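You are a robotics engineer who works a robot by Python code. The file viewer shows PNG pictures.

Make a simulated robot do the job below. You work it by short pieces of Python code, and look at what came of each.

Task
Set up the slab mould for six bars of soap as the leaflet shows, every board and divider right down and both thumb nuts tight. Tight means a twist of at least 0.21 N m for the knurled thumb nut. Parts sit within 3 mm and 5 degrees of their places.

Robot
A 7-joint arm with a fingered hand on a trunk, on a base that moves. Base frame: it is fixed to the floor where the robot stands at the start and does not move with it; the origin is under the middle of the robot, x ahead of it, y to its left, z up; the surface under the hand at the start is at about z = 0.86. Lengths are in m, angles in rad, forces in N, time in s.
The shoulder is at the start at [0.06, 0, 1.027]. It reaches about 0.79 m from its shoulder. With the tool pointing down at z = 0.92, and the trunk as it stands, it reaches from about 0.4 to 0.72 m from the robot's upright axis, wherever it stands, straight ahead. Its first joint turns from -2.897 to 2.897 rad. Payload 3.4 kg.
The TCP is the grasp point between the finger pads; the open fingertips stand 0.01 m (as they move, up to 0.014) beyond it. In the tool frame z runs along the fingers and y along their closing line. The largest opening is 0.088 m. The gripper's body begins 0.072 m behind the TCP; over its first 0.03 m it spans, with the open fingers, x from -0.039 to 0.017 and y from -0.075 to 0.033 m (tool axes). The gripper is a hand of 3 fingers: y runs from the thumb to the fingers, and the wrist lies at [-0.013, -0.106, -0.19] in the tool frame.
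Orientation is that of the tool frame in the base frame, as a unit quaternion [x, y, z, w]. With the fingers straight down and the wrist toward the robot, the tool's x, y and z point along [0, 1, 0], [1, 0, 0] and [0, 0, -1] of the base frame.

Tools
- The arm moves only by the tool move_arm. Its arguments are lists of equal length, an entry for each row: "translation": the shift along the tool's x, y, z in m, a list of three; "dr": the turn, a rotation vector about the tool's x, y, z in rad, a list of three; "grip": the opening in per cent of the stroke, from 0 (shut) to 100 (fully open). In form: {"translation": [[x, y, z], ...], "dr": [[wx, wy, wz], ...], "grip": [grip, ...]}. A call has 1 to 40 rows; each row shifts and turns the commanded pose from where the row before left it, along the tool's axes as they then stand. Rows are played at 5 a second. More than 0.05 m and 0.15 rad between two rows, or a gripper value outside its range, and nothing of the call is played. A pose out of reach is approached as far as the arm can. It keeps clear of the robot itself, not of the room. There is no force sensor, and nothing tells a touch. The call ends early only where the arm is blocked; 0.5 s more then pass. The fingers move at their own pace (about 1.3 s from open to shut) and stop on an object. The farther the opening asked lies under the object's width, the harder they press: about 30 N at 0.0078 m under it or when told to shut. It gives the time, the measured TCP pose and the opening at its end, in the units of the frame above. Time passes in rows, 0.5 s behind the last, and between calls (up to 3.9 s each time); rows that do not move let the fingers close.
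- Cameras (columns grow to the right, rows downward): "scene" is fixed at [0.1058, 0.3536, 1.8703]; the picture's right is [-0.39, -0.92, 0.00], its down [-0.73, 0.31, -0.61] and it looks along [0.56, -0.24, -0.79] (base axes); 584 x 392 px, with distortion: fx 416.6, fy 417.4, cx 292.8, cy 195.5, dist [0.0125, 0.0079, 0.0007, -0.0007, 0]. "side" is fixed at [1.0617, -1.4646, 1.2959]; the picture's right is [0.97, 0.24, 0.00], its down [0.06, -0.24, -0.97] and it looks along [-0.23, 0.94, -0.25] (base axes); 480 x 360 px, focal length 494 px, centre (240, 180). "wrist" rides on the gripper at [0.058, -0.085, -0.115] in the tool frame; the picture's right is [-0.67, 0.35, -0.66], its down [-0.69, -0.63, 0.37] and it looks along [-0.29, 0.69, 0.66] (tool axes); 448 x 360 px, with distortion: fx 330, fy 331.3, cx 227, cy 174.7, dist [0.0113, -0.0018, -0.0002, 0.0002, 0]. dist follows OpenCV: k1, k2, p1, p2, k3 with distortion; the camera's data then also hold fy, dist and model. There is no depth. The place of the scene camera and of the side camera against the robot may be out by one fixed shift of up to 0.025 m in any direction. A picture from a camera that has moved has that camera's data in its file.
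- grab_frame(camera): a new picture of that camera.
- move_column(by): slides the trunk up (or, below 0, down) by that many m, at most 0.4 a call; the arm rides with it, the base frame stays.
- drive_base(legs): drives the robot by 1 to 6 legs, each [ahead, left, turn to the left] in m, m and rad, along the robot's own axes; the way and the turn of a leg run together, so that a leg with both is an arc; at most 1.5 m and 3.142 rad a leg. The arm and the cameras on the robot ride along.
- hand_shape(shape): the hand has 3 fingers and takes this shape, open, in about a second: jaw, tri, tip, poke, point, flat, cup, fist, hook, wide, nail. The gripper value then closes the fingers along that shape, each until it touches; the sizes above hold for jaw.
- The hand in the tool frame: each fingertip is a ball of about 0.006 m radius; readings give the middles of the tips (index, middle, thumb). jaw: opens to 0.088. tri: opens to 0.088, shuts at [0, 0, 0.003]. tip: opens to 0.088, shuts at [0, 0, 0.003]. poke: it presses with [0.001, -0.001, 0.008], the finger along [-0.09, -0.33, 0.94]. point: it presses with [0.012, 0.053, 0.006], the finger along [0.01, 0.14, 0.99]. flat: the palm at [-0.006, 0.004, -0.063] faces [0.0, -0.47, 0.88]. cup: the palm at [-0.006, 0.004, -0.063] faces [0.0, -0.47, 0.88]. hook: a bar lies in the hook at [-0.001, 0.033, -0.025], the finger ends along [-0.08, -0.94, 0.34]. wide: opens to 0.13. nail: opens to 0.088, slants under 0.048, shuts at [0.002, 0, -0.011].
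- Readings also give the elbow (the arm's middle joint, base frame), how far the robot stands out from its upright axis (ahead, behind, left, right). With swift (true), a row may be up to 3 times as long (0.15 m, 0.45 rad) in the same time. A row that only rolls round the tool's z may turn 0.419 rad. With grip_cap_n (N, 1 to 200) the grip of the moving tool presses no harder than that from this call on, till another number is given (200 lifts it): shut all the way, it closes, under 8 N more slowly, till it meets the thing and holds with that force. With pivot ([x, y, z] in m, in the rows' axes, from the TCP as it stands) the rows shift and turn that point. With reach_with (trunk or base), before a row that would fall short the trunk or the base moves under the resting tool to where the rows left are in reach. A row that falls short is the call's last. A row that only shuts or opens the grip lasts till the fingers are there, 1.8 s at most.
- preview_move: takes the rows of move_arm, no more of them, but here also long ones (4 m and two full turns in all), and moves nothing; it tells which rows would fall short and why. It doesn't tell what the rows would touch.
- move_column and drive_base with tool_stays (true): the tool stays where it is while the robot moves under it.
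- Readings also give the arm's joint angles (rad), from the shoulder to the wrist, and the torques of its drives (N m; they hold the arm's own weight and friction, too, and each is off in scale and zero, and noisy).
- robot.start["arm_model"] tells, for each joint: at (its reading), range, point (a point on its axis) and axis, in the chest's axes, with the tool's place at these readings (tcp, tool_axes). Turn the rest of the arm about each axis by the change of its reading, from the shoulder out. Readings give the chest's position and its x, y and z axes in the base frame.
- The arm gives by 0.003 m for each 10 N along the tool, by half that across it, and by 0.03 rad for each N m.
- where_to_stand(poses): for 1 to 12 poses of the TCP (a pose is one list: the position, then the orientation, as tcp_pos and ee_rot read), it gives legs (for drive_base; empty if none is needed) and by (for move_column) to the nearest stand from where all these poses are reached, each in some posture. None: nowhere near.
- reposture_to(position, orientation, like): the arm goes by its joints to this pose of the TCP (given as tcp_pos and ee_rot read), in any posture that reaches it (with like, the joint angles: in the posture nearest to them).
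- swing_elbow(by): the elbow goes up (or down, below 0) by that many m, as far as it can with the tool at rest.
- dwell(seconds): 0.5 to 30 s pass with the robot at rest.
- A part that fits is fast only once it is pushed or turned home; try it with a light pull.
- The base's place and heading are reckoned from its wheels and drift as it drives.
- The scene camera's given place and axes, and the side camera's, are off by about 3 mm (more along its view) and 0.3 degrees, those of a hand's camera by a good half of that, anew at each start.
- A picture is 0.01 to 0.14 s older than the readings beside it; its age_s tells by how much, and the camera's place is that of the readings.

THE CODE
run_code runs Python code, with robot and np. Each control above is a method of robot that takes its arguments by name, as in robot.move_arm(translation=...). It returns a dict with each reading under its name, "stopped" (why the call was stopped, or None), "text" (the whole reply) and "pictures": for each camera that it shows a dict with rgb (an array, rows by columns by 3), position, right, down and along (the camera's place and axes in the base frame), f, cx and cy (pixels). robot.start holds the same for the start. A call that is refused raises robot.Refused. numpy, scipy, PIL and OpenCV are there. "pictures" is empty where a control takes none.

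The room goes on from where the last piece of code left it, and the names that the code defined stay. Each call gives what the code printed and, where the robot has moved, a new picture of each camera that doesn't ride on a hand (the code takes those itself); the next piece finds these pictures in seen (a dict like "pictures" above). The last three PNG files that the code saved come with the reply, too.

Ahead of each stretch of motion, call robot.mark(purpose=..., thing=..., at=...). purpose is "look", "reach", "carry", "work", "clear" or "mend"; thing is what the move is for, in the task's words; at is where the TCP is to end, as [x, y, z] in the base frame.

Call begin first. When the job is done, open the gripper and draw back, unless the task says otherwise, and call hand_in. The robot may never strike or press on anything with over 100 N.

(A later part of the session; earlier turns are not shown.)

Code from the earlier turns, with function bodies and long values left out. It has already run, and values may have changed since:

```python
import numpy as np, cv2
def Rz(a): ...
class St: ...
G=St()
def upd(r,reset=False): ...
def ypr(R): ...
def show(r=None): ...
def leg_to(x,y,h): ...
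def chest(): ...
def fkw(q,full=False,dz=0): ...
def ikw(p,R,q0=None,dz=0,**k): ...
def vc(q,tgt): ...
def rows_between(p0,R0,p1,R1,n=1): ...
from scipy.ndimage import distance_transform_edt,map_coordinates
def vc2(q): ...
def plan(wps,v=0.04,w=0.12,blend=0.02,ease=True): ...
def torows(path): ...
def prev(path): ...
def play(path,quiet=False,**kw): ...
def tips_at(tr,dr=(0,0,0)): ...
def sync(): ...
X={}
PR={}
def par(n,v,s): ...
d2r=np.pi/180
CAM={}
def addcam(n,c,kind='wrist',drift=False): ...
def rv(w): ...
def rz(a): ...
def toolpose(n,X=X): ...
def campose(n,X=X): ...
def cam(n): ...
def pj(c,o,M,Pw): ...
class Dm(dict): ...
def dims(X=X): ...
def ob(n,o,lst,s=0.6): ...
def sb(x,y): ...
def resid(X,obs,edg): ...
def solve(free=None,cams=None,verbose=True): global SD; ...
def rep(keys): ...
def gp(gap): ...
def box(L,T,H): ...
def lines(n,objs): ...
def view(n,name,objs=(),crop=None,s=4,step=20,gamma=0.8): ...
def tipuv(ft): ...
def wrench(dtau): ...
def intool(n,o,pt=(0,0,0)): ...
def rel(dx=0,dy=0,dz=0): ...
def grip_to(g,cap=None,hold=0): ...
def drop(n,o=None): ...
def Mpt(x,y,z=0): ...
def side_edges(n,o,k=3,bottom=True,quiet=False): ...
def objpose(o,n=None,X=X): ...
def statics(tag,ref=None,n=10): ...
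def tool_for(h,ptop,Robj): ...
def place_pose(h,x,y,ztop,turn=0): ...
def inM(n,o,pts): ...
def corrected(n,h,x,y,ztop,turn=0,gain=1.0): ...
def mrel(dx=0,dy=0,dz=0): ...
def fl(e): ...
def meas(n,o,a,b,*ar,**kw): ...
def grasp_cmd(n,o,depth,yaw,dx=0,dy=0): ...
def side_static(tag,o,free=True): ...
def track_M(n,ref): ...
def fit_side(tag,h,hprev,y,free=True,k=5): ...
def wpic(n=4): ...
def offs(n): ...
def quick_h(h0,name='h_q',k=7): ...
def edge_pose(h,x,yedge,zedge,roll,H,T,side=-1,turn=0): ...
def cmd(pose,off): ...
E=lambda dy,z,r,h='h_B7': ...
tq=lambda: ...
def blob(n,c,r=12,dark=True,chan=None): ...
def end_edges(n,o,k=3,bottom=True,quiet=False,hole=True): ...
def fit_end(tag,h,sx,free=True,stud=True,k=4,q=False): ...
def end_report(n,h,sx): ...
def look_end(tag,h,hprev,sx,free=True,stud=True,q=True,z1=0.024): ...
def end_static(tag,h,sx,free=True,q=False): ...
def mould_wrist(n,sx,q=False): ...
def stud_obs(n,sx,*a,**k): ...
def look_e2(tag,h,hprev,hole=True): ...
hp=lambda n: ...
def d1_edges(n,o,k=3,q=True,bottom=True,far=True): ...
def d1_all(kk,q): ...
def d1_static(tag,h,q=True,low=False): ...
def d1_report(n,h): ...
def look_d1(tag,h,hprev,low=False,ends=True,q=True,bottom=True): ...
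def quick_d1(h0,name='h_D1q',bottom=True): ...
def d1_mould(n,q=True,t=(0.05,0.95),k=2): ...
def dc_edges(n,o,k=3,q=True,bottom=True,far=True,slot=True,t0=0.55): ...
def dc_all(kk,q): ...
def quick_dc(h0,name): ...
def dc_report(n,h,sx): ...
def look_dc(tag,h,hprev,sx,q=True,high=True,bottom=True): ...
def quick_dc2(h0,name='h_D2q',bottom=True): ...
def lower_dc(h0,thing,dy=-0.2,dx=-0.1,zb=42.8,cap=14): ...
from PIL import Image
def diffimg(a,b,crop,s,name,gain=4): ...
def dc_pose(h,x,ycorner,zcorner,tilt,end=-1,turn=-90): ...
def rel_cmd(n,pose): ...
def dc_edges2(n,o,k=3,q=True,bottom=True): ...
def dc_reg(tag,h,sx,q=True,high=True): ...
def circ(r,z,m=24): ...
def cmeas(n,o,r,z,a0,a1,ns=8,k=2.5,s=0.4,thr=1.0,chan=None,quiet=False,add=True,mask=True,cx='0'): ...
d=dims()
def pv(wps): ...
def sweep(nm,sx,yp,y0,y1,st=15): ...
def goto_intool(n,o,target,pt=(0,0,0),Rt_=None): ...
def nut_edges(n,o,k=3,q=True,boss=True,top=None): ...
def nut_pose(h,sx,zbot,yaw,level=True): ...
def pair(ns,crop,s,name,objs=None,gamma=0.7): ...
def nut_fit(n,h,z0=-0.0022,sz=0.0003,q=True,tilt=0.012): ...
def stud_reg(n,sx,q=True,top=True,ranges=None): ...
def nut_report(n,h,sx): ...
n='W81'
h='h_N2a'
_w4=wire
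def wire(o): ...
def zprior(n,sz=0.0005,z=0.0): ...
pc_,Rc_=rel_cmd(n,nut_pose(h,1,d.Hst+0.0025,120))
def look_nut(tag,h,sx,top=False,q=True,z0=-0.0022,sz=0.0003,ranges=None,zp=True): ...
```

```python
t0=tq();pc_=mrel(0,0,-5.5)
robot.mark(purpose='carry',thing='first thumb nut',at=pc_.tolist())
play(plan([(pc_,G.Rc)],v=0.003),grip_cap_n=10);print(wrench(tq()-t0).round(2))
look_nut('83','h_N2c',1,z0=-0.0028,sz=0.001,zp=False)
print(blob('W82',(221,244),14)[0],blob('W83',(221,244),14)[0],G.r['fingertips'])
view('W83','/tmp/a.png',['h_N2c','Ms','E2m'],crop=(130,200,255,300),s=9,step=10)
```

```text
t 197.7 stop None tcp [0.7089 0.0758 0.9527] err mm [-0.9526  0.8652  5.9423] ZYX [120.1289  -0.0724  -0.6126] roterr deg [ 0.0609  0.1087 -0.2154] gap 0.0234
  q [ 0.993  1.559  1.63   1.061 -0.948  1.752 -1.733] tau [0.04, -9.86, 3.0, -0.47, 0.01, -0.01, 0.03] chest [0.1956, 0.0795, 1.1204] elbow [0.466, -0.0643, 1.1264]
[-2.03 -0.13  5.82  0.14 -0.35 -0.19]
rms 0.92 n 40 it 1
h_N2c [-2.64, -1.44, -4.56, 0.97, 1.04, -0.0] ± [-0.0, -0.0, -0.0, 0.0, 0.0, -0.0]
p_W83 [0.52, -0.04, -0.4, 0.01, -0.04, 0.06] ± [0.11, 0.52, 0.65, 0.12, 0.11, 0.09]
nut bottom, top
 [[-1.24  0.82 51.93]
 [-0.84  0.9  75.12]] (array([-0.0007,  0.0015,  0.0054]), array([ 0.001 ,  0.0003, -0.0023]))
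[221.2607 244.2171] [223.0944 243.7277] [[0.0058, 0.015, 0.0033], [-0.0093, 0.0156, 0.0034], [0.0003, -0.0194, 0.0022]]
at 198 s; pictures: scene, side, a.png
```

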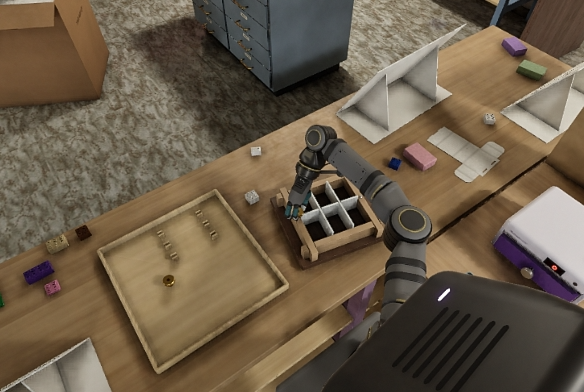

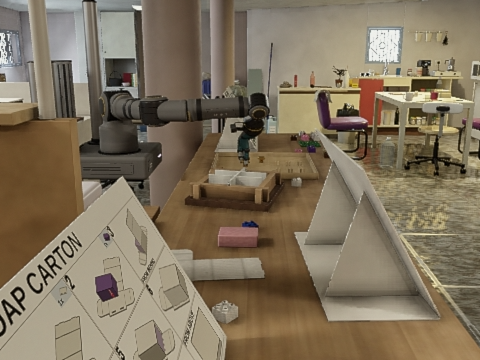

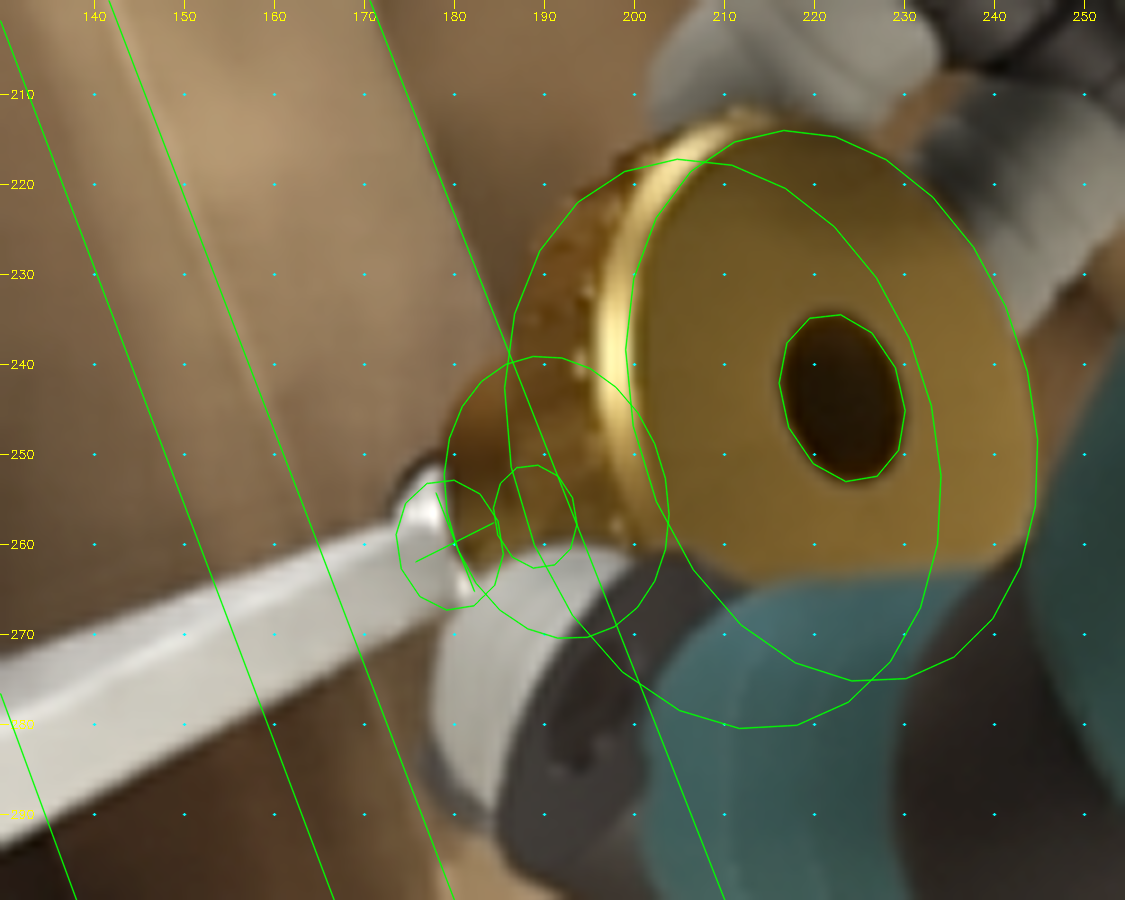

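```python
pair(['S78','S83'],(280,195,320,235),18,'/tmp/a.png',objs=[['Ms'],['h_N2c']],gamma=0.8)
pair(['D78','D83'],(230,150,260,180),24,'/tmp/b.png',objs=[['Ms'],['h_N2c']],gamma=0.8)
pair(['S81','S83'],(280,195,320,235),18,'/tmp/c.png',gamma=0.8)
print(inM('W83','D1m',[[d.Ld/2,0,0]]),d.Ns)
```

```text
[[88.4169  0.3413 51.9729]] 0.09780666366609234
at 198 s; pictures: a.png, b.png, c.png
```

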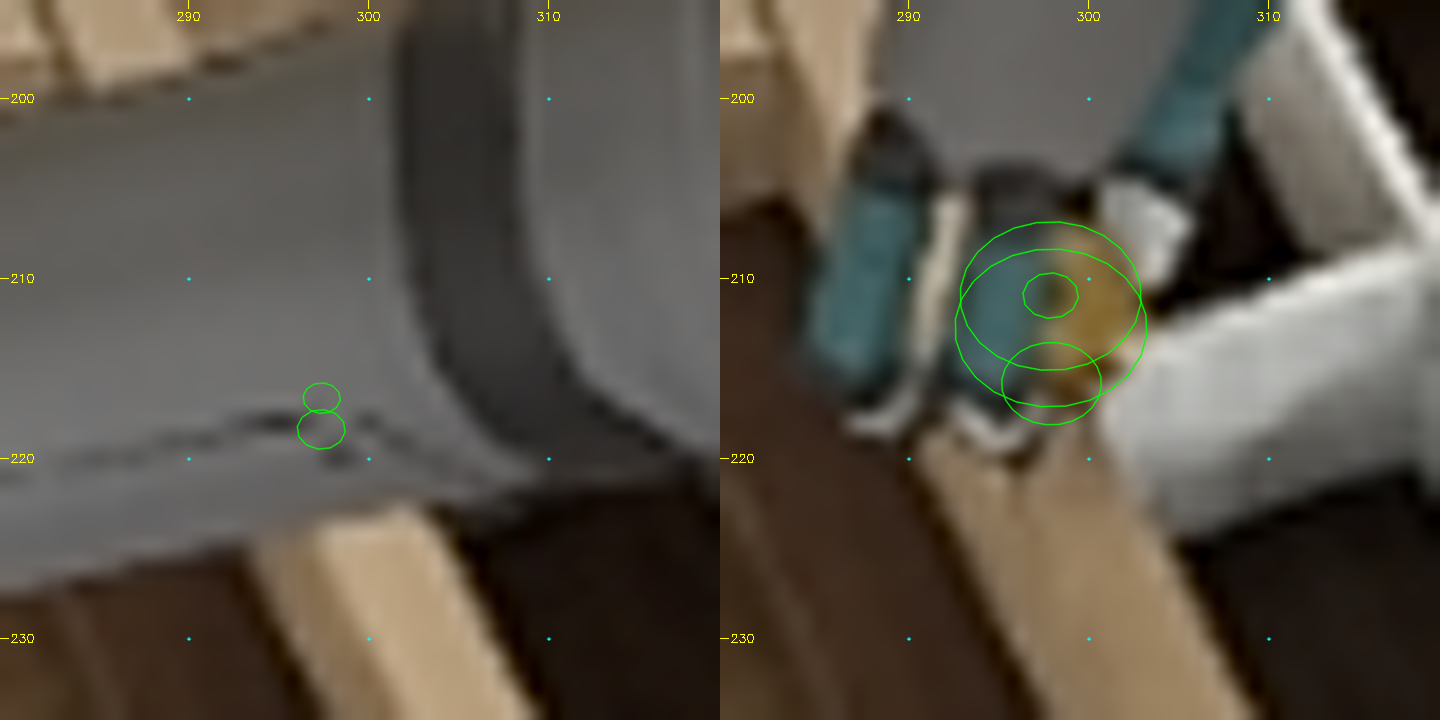

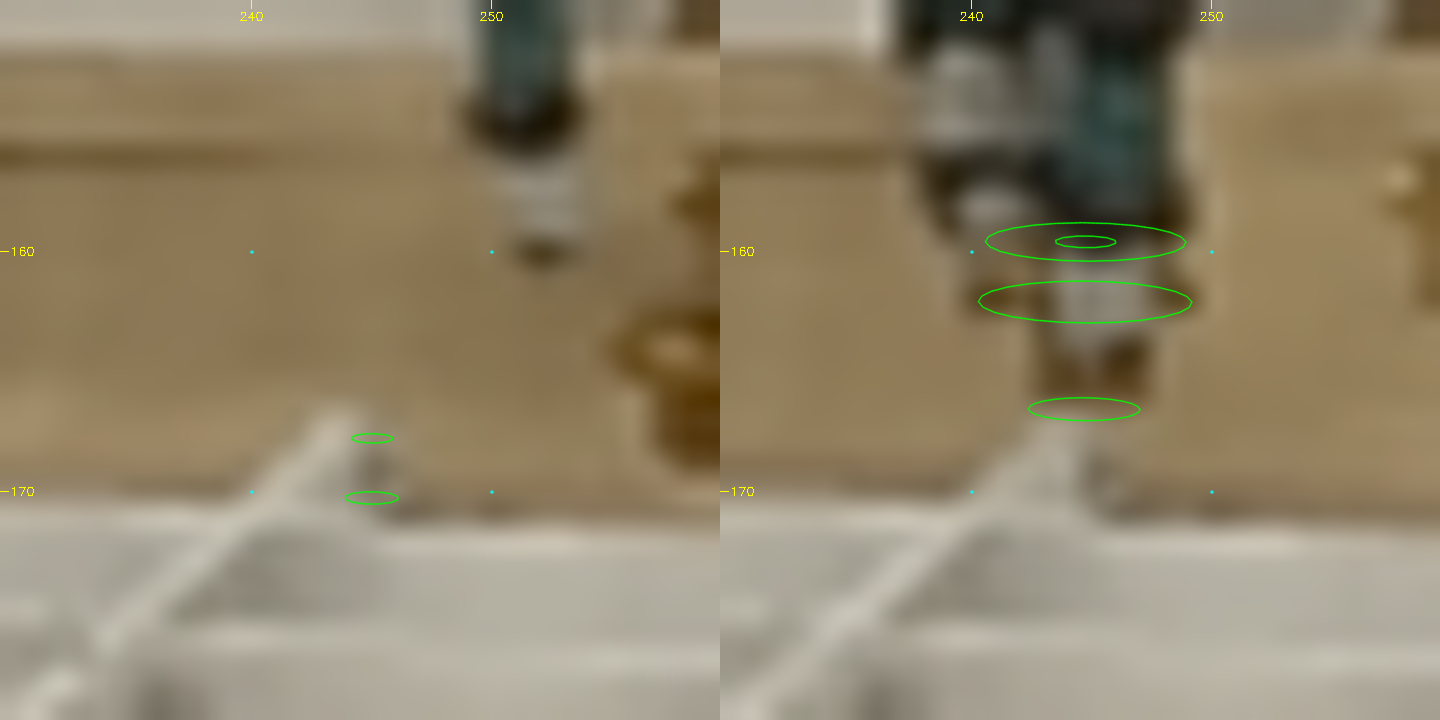

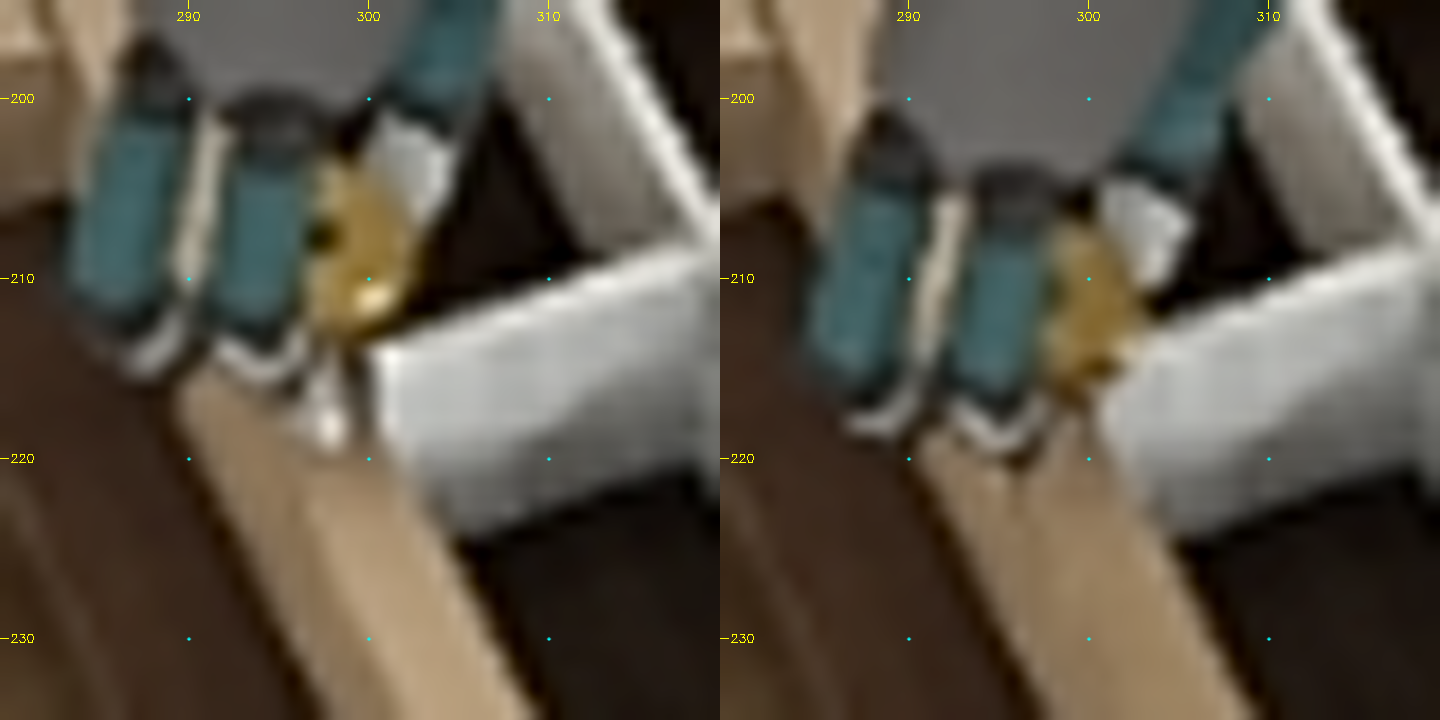

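```python
pa=mrel(0.2,0,6.5);pb=mrel(1.5,0,6.5);pc_=mrel(1.5,0,1.0)
robot.mark(purpose='mend',thing='first thumb nut',at=pc_.tolist())
play([(pa,G.Rc,0),(pb,G.Rc,0),((pb+pc_)/2,G.Rc,0),(pc_,G.Rc,0)],grip_cap_n=10);print(wrench(tq()-t0).round(2))
look_nut('84','h_N2d',1,z0=-0.0025,sz=0.0005,zp=False)
print(blob('W84',(221,244),14)[0],G.r['fingertips'])
view('W84','/tmp/a.png',['h_N2d','Ms','E2m'],crop=(130,200,255,300),s=9,step=10)
pair(['D83','D84'],(230,150,260,180),24,'/tmp/b.png',gamma=0.8)
pair(['S83','S84'],(280,195,320,235),18,'/tmp/c.png',gamma=0.8)
```

```text
t 199.6 stop None tcp [0.7093 0.0753 0.9484] err mm [-0.5827 -1.1345  0.6423] ZYX [120.1284   0.0085  -0.4722] roterr deg [-0.0796  0.1892 -0.216 ] gap 0.0234
  q [ 0.995  1.56   1.621  1.063 -0.946  1.747 -1.738] tau [0.11, -11.14, 4.41, -0.49, 0.43, 0.03, 0.07] chest [0.1959, 0.0795, 1.1203] elbow [0.4646, -0.0683, 1.1242]
[-1.66 -0.15  1.79  0.04 -0.24 -0.11]
rms 1.89 n 35 it 2
h_N2d [-3.06, -0.93, -2.95, -0.33, -0.04, -0.0] ± [-0.0, -0.0, -0.0, -0.0, -0.0, -0.0]
p_W84 [-0.72, -0.11, -0.55, 0.01, -0.11, 0.08] ± [0.12, 0.53, 0.65, 0.12, 0.11, 0.1]
nut bottom, top
 [[-0.07  0.72 46.49]
 [-0.33  0.9  69.69]] (array([-0.0008, -0.0002,  0.0006]), array([ 0.0005,  0.0002, -0.0027]))
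[221.7938 244.2799] [[0.0052, 0.015, 0.0026], [-0.0093, 0.0156, 0.0034], [-0.0002, -0.02, 0.0023]]
at 200 s; pictures: scene, side, a.png, b.png, c.png
```

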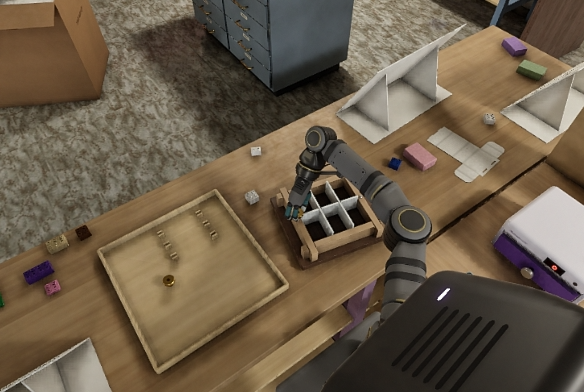

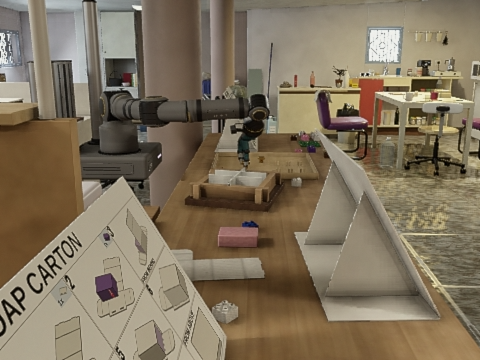

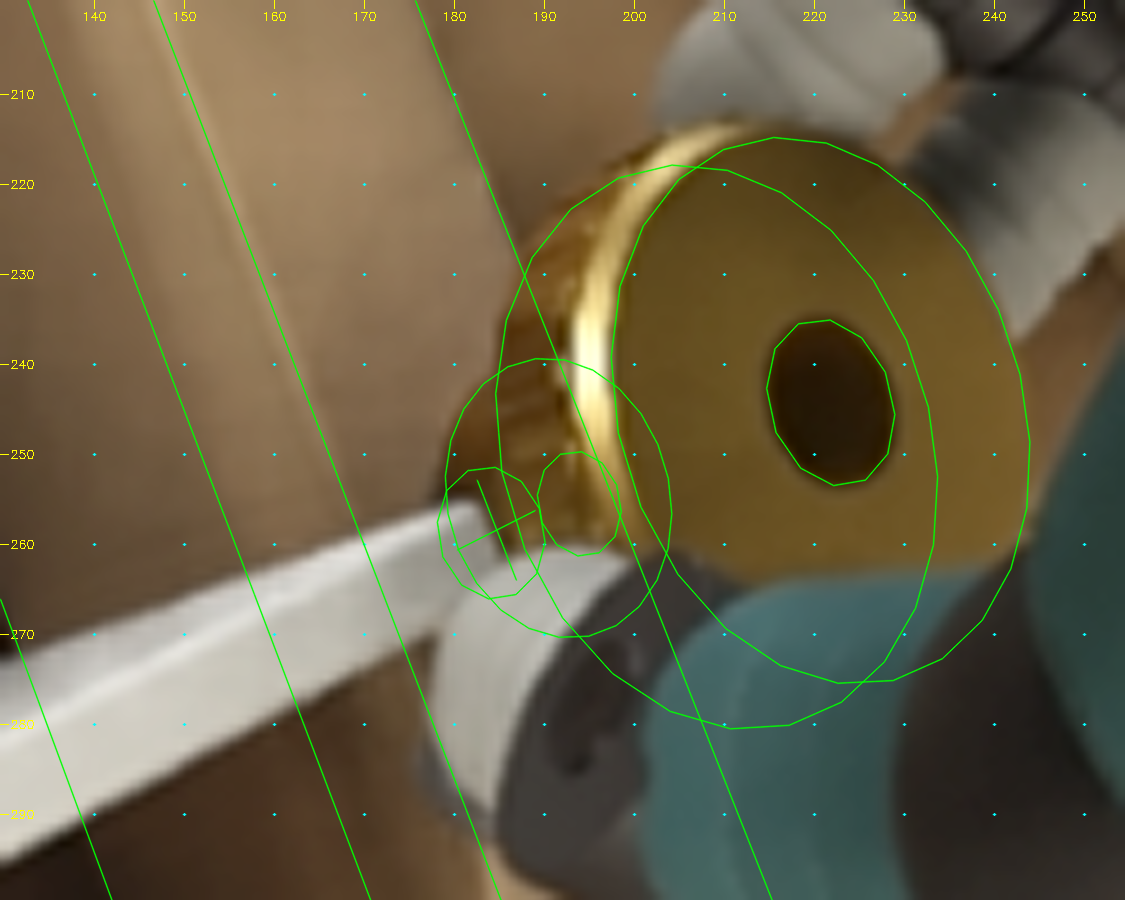

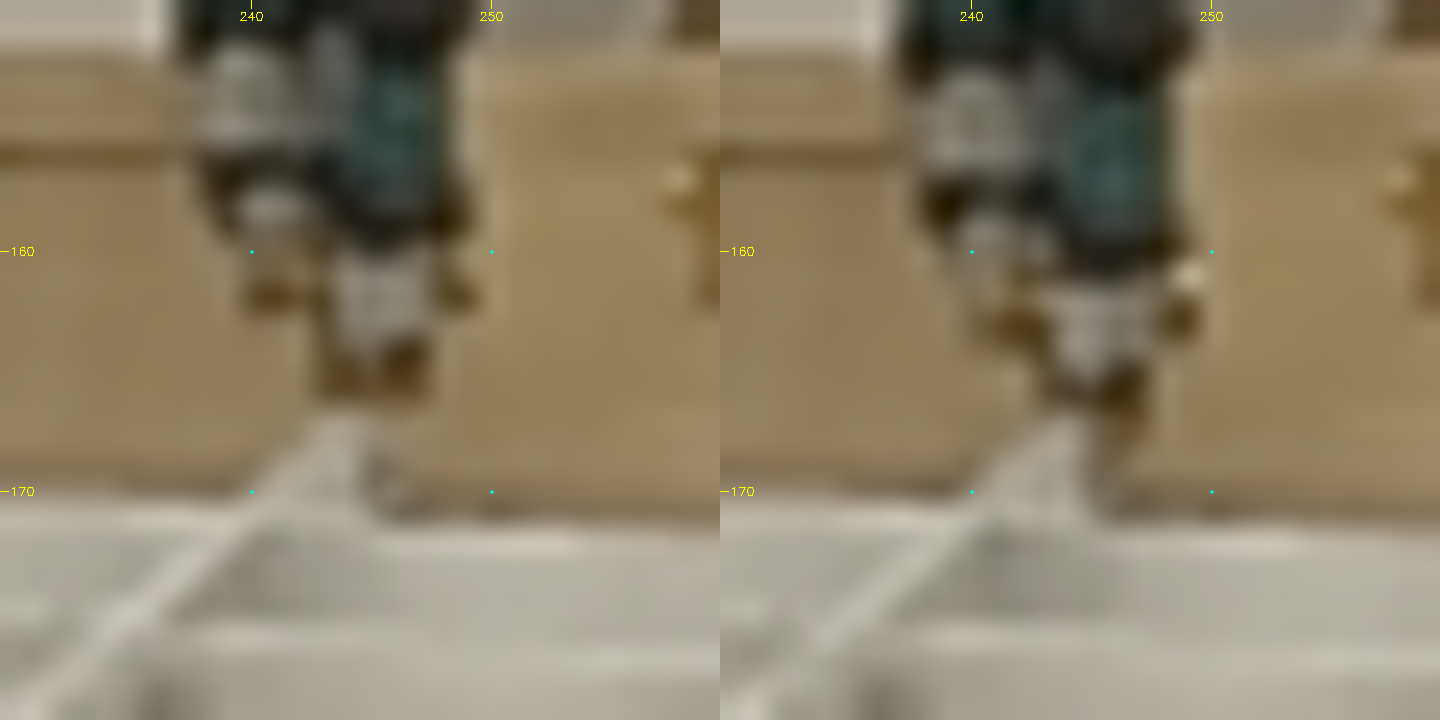

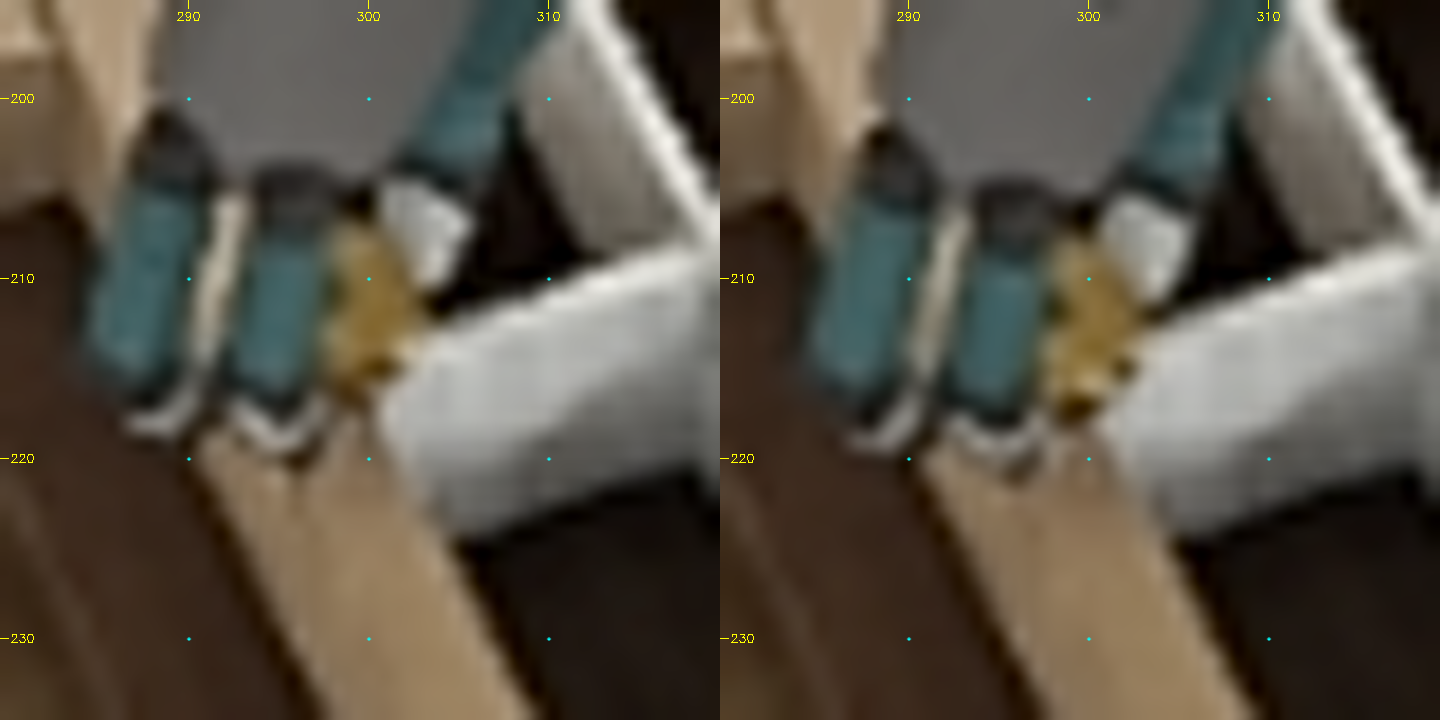

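```python
pc_=mrel(0,0,-3)
robot.mark(purpose='carry',thing='first thumb nut',at=pc_.tolist())
play([(mrel(0,0,-1.5),G.Rc,0),(pc_,G.Rc,0)],grip_cap_n=10);print(wrench(tq()-t0).round(2))
look_nut('85','h_N2e',1,z0=-0.003,sz=0.0007,zp=False)
print(blob('W85',(221,244),14)[0],G.r['fingertips'])
pair(['W84','W85'],(150,200,255,290),7,'/tmp/a.png')
pair(['D84','D85'],(230,150,260,180),24,'/tmp/b.png',gamma=0.8)
```

```text
t 200.4 stop None tcp [0.7091 0.0766 0.9463] err mm [-0.7827  0.1655  1.5423] ZYX [120.1284   0.0085  -0.4722] roterr deg [-0.0796  0.1892 -0.216 ] gap 0.022
  q [ 0.991  1.564  1.618  1.063 -0.948  1.742 -1.74 ] tau [-0.78, -9.91, 3.44, -0.59, 0.32, -0.1, 0.02] chest [0.1957, 0.0793, 1.1203] elbow [0.4627, -0.0647, 1.1245]
[-6.86 -0.9   4.96  0.02 -1.26 -0.58]
rms 1.75 n 38 it 2
h_N2e [-2.69, -1.97, -4.11, 0.58, 0.06, -0.0] ± [-0.0, -0.0, -0.0, 0.0, 0.0, -0.0]
p_W85 [-0.15, -0.96, -0.63, 0.0, -0.09, 0.13] ± [0.12, 0.54, 0.65, 0.12, 0.11, 0.09]
nut bottom, top
 [[-0.7   0.28 45.19]
 [-0.64  0.6  68.39]] (array([-0.0007,  0.0006,  0.0011]), array([ 0.0009,  0.0009, -0.002 ]))
[222.0704 244.9462] [[0.0032, 0.0153, 0.0038], [-0.0107, 0.0162, 0.0038], [0.0009, -0.0202, 0.002]]
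at 200 s; pictures: scene, side, a.png, b.png
```

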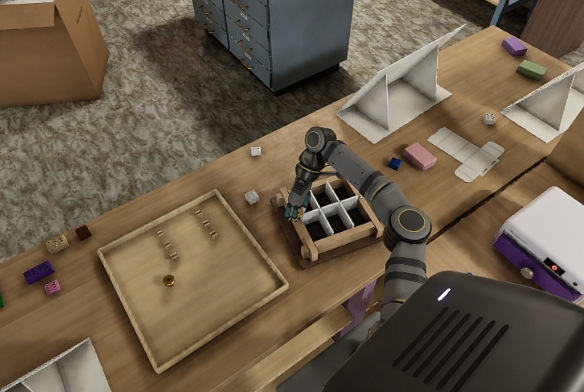

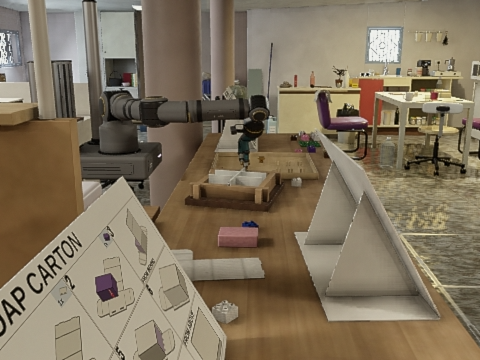

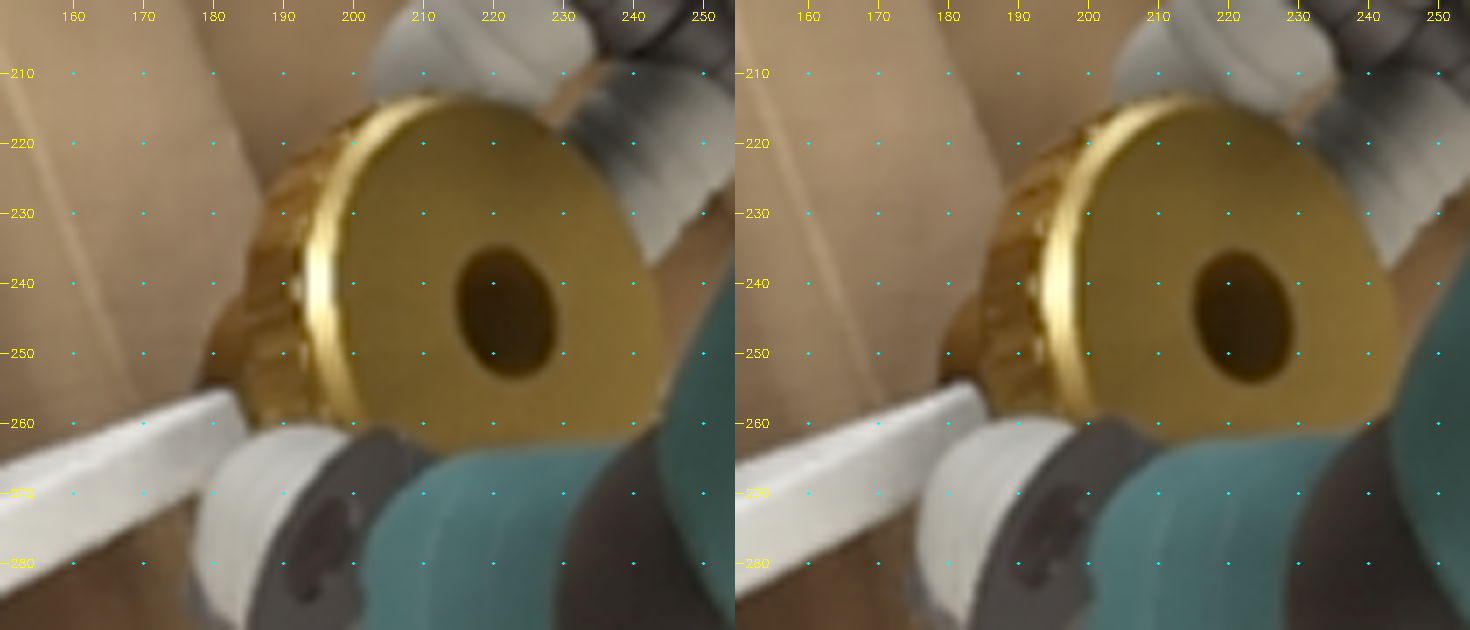

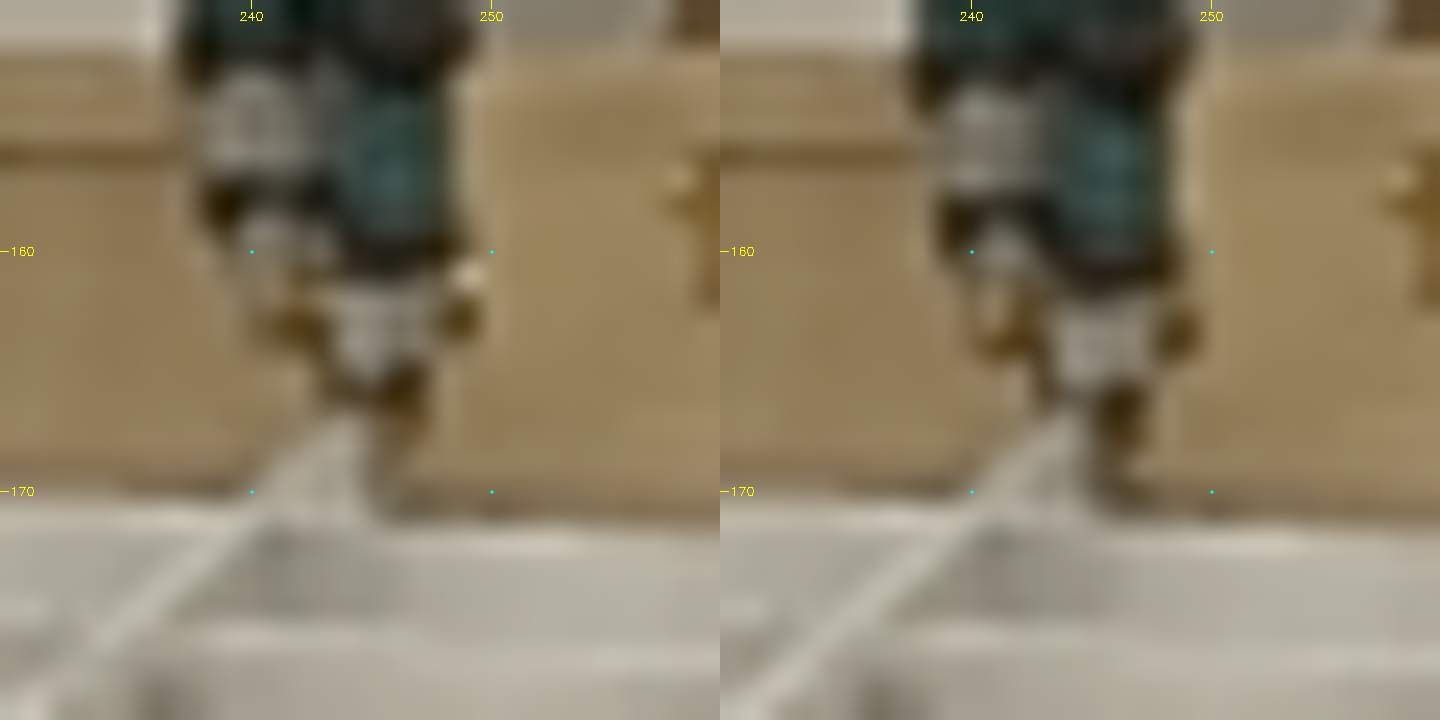

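```python
PIV=np.array([-0.003,-0.0009,0])
def turn_path(dyaw,dz=0,w=0.14,grip=None,piv=None,dxy=(0,0)):
    piv=PIV if piv is None else piv;ax=G.pc+G.Rc@piv;tot=abs(np.radians(dyaw))/w;ta=min(1.5,tot/2);m=int(np.ceil(tot+ta));tt=np.arange(1,m+1)*(tot+ta)/m
    s=np.where(tt<ta,tt**2/(2*ta),np.where(tt>tot,tot-(tot+ta-tt)**2/(2*ta),tt-ta/2))/tot
    out=[]
    for x in s:
        R=Rz(dyaw*x)@G.Rc;out.append((ax-R@piv+np.array([dxy[0],dxy[1],dz])*x/1000,R,G.grip if grip is None else grip))
    return out
path=turn_path(-90,-0.5,w=0.12)
robot.mark(purpose='work',thing='first thumb nut',at=path[-1][0].tolist())
play(path,grip_cap_n=10)
n='W86';addcam(n,wpic(8));statics('86',n);print(blob(n,(221,244),14)[0],G.r['fingertips'])
nut_fit(n,'h_N2f',-0.003,0.0007);rep(['h_N2f'])
view(n,'/tmp/a.png',['h_N2f','E2m','D1m'],s=2,step=40)
pair(['D85','D86'],(230,150,260,180),24,'/tmp/b.png',gamma=0.8)
pair(['W85','W86'],(150,200,255,290),7,'/tmp/c.png')
```

```text
t 204.0 stop None tcp [0.7122 0.0807 0.9453] err mm [0.0126 0.4832 1.0423] ZYX [30.2552 -0.1437 -0.7104] roterr deg [ 0.0603 -0.1718 -0.0891] gap 0.0208
  q [ 1.485  1.208  1.424  1.955 -1.382  0.665  0.148] tau [0.69, -8.33, 4.17, -2.5, -0.2, -0.11, 0.07] chest [0.1955, 0.0796, 1.1202] elbow [0.3605, -0.132, 1.2039]
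[223.174 244.747] [[0.0032, 0.0153, 0.0038], [-0.0091, 0.0172, 0.004], [0.0, -0.0193, 0.0015]]
h_N2f [-3.35, -1.26, -3.81, 0.45, 0.45, -0.0] ± [0.27, 0.35, 0.48, 0.51, 0.54, 0.06]
at 204 s; pictures: scene, side, a.png, b.png, c.png
```

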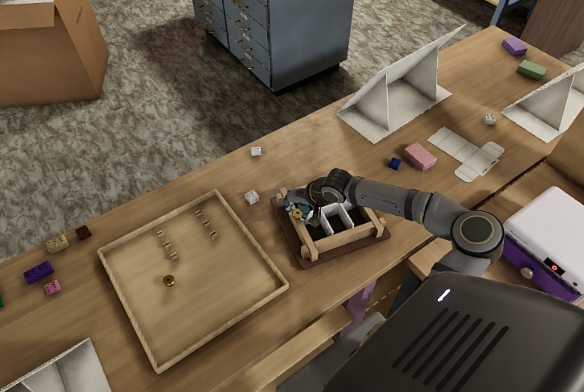

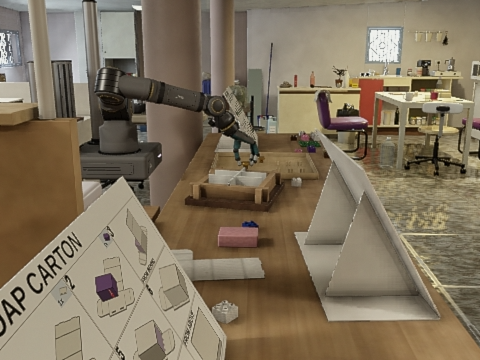

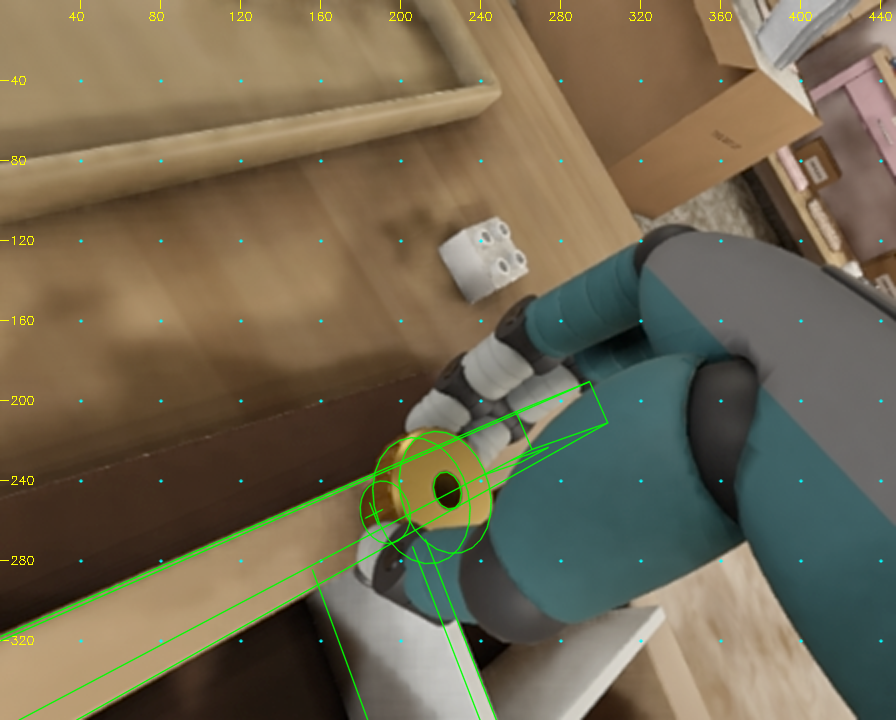

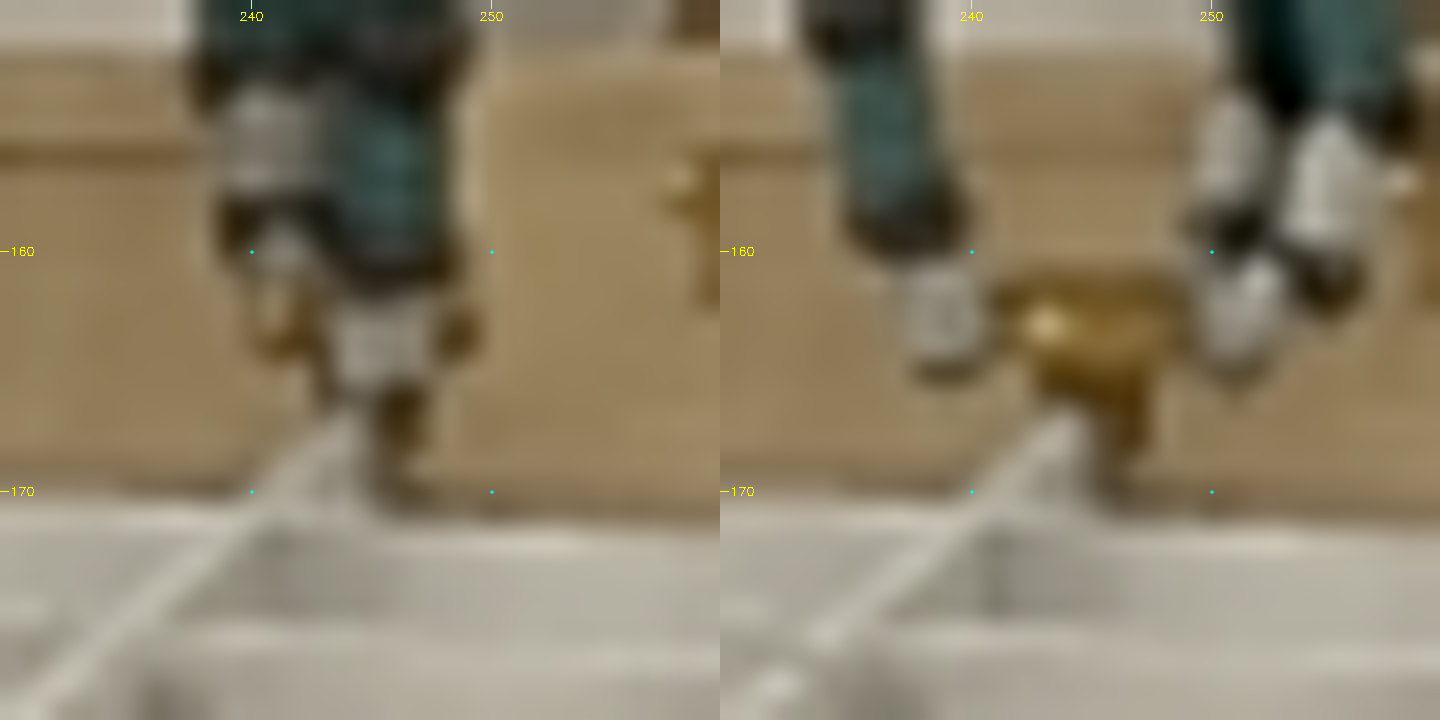

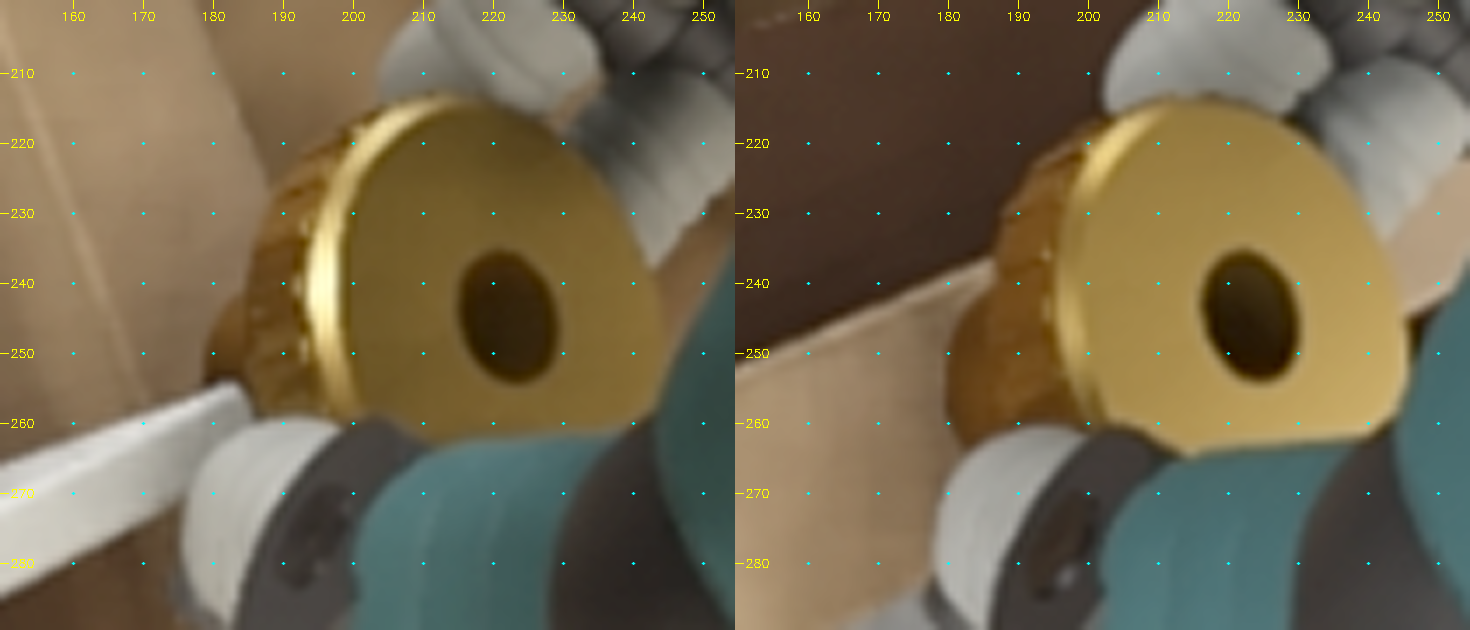

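```python
path=turn_path(-165,-0.7,w=0.14);print(len(path))
robot.mark(purpose='work',thing='first thumb nut',at=path[-1][0].tolist())
if prev(path):
    play(path,grip_cap_n=10)
    n='W87';addcam(n,wpic(8));statics('87',n);print(blob(n,(221,244),14)[0],G.r['fingertips'])
    nut_fit(n,'h_N2g',-0.003,0.0007);rep(['h_N2g'])
    view(n,'/tmp/a.png',['h_N2g','E2m','D1m'],s=2,step=40)
    pair(['D86','D87'],(230,150,260,180),24,'/tmp/b.png',gamma=0.8)
```

```text
23
23 rows: every row is in reach
fingertips at the last pose, as now bent (base frame): [[0.707, 0.061, 0.941], [0.696, 0.069, 0.941], [0.728, 0.088, 0.943]]
t 209.0 stop None tcp [0.7158 0.0736 0.9455] err mm [ 1.3725 -0.8247  1.9423] ZYX [-134.9217   -0.0947   -0.829 ] roterr deg [ 0.0159  0.2    -0.2661] gap 0.0219
  q [ 0.463  1.107  0.742  1.023 -0.916  1.845  2.768] tau [-2.17, -12.68, 3.51, -4.54, 0.54, 0.13, 0.06] chest [0.1959, 0.0793, 1.1202] elbow [0.499, 0.0551, 1.214]
[223.3624 244.3161] [[0.0055, 0.0153, 0.0029], [-0.0086, 0.017, 0.0027], [0.0, -0.0193, 0.0015]]
h_N2g [-3.38, -0.89, -3.64, 0.08, 0.29, 0.0] ± [0.27, 0.36, 0.48, 0.51, 0.54, 0.06]
at 209 s; pictures: scene, side, a.png, b.png
```

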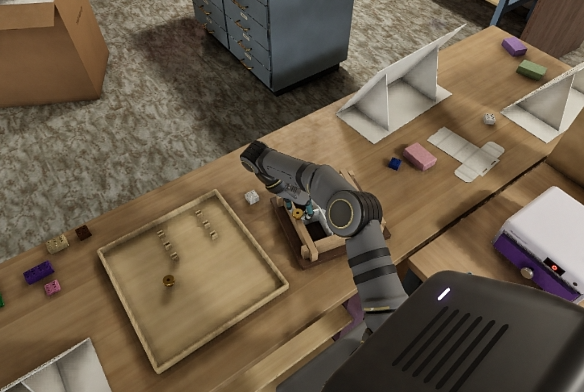

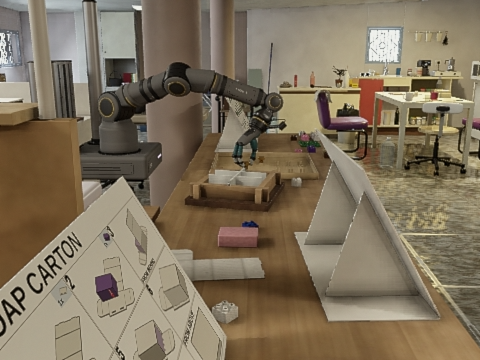

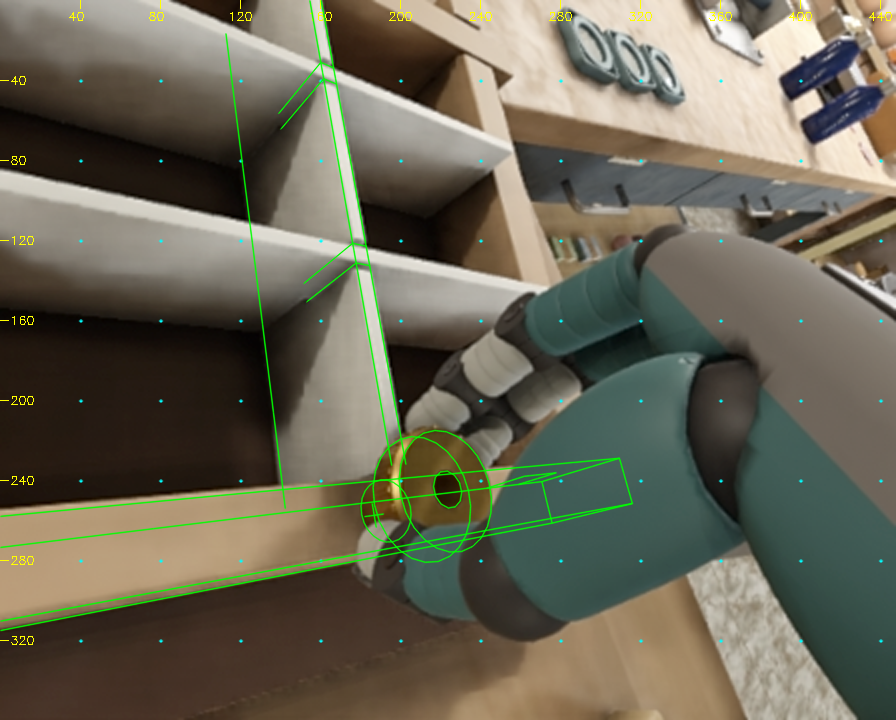

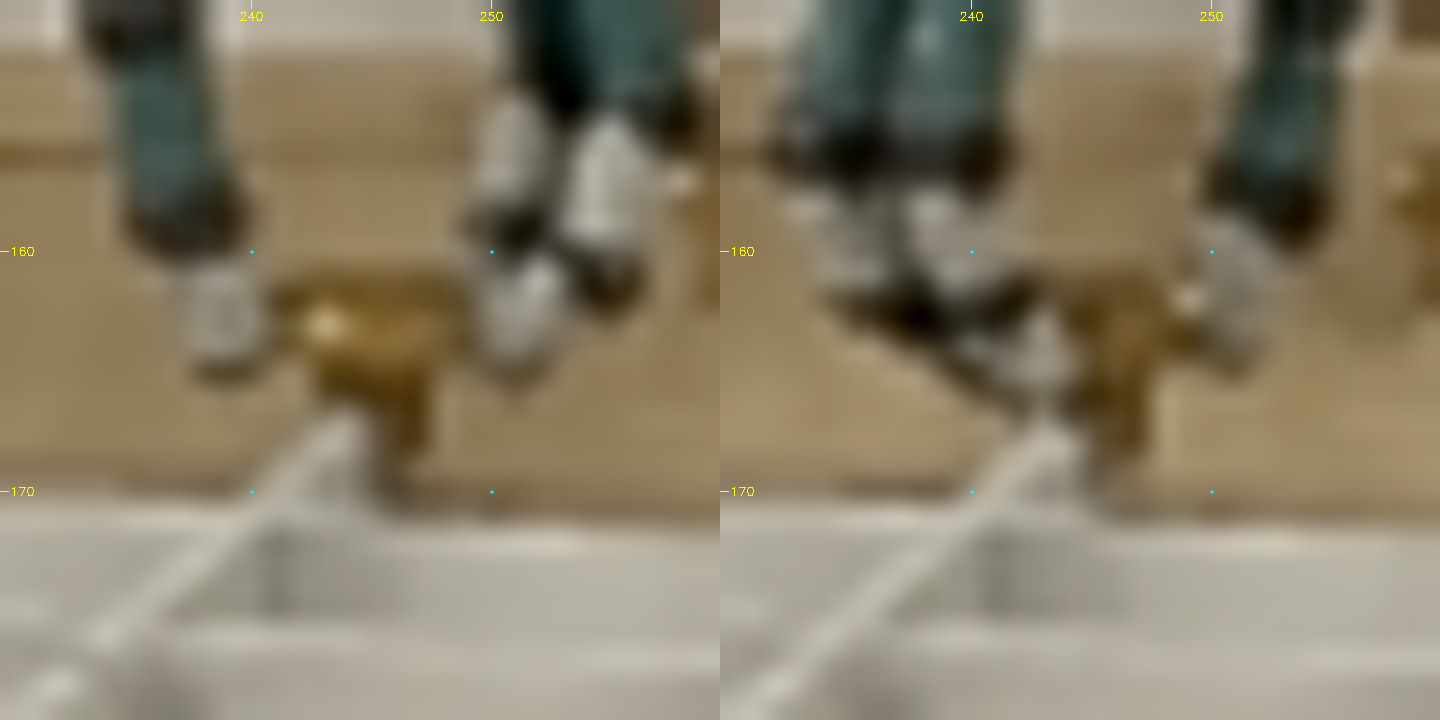

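```python
def nut_top_side(D,u0=243.5,u1=246.5,v0=158,v1=165):
    f=CAM[D]['c']['f32'];vs=np.arange(v0,v1,0.1);us=np.linspace(u0,u1,7)
    g=np.stack([map_coordinates(f[...,j],[np.repeat(vs[:,None],7,1),np.repeat(us[None],len(vs),0)],order=3).mean(1) for j in range(3)],1)
    s=g[:,2]/g[:,0];s0=s[:8].mean();s1=s.min();i=np.argmax(s<(s0+s1)/2);return round(vs[i-1]+0.1*(s[i-1]-(s0+s1)/2)/(s[i-1]-s[i]),2),round(s0,2),round(s1,2)
print(nut_top_side('D86'),nut_top_side('D87'))
t0=tq();pa=mrel(0,0,5)
robot.mark(purpose='work',thing='first thumb nut',at=pa.tolist())
play([(mrel(0,0,2.5),G.Rc,0),(pa,G.Rc,0)],grip_cap_n=10);print(wrench(tq()-t0).round(2))
n='W88';addcam(n,wpic(8));statics('88',n);print(blob(n,(221,244),14)[0],G.r['fingertips'],nut_top_side('D88'))
pair(['W87','W88'],(150,200,255,290),7,'/tmp/a.png')
pair(['D87','D88'],(230,150,260,180),24,'/tmp/b.png',gamma=0.8)
```

```text
(np.float64(161.11), np.float32(0.55), np.float32(0.18)) (np.float64(161.05), np.float32(0.53), np.float32(0.32))
t 210.0 stop None tcp [0.7154 0.0753 0.9474] err mm [ 0.9725  0.8753 -1.1577] ZYX [-135.0271   -0.1393   -0.9344] roterr deg [ 0.0588  0.3062 -0.3716] gap 0.021
  q [ 0.438  1.084  0.684  1.026 -0.867  1.827  2.752] tau [-2.23, -15.12, 3.66, -5.76, 0.29, 0.76, 0.02] chest [0.1965, 0.0793, 1.1201] elbow [0.4975, 0.0606, 1.2158]
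[-3.24 -0.28 -5.6   0.17 -0.72  0.18]
[221.3049 244.019 ] [[0.0049, 0.0166, 0.0022], [-0.0091, 0.0164, 0.0047], [0.0, -0.0193, 0.0015]] (np.float64(161.05), np.float32(0.54), np.float32(0.33))
at 210 s; pictures: scene, side, a.png, b.png
```

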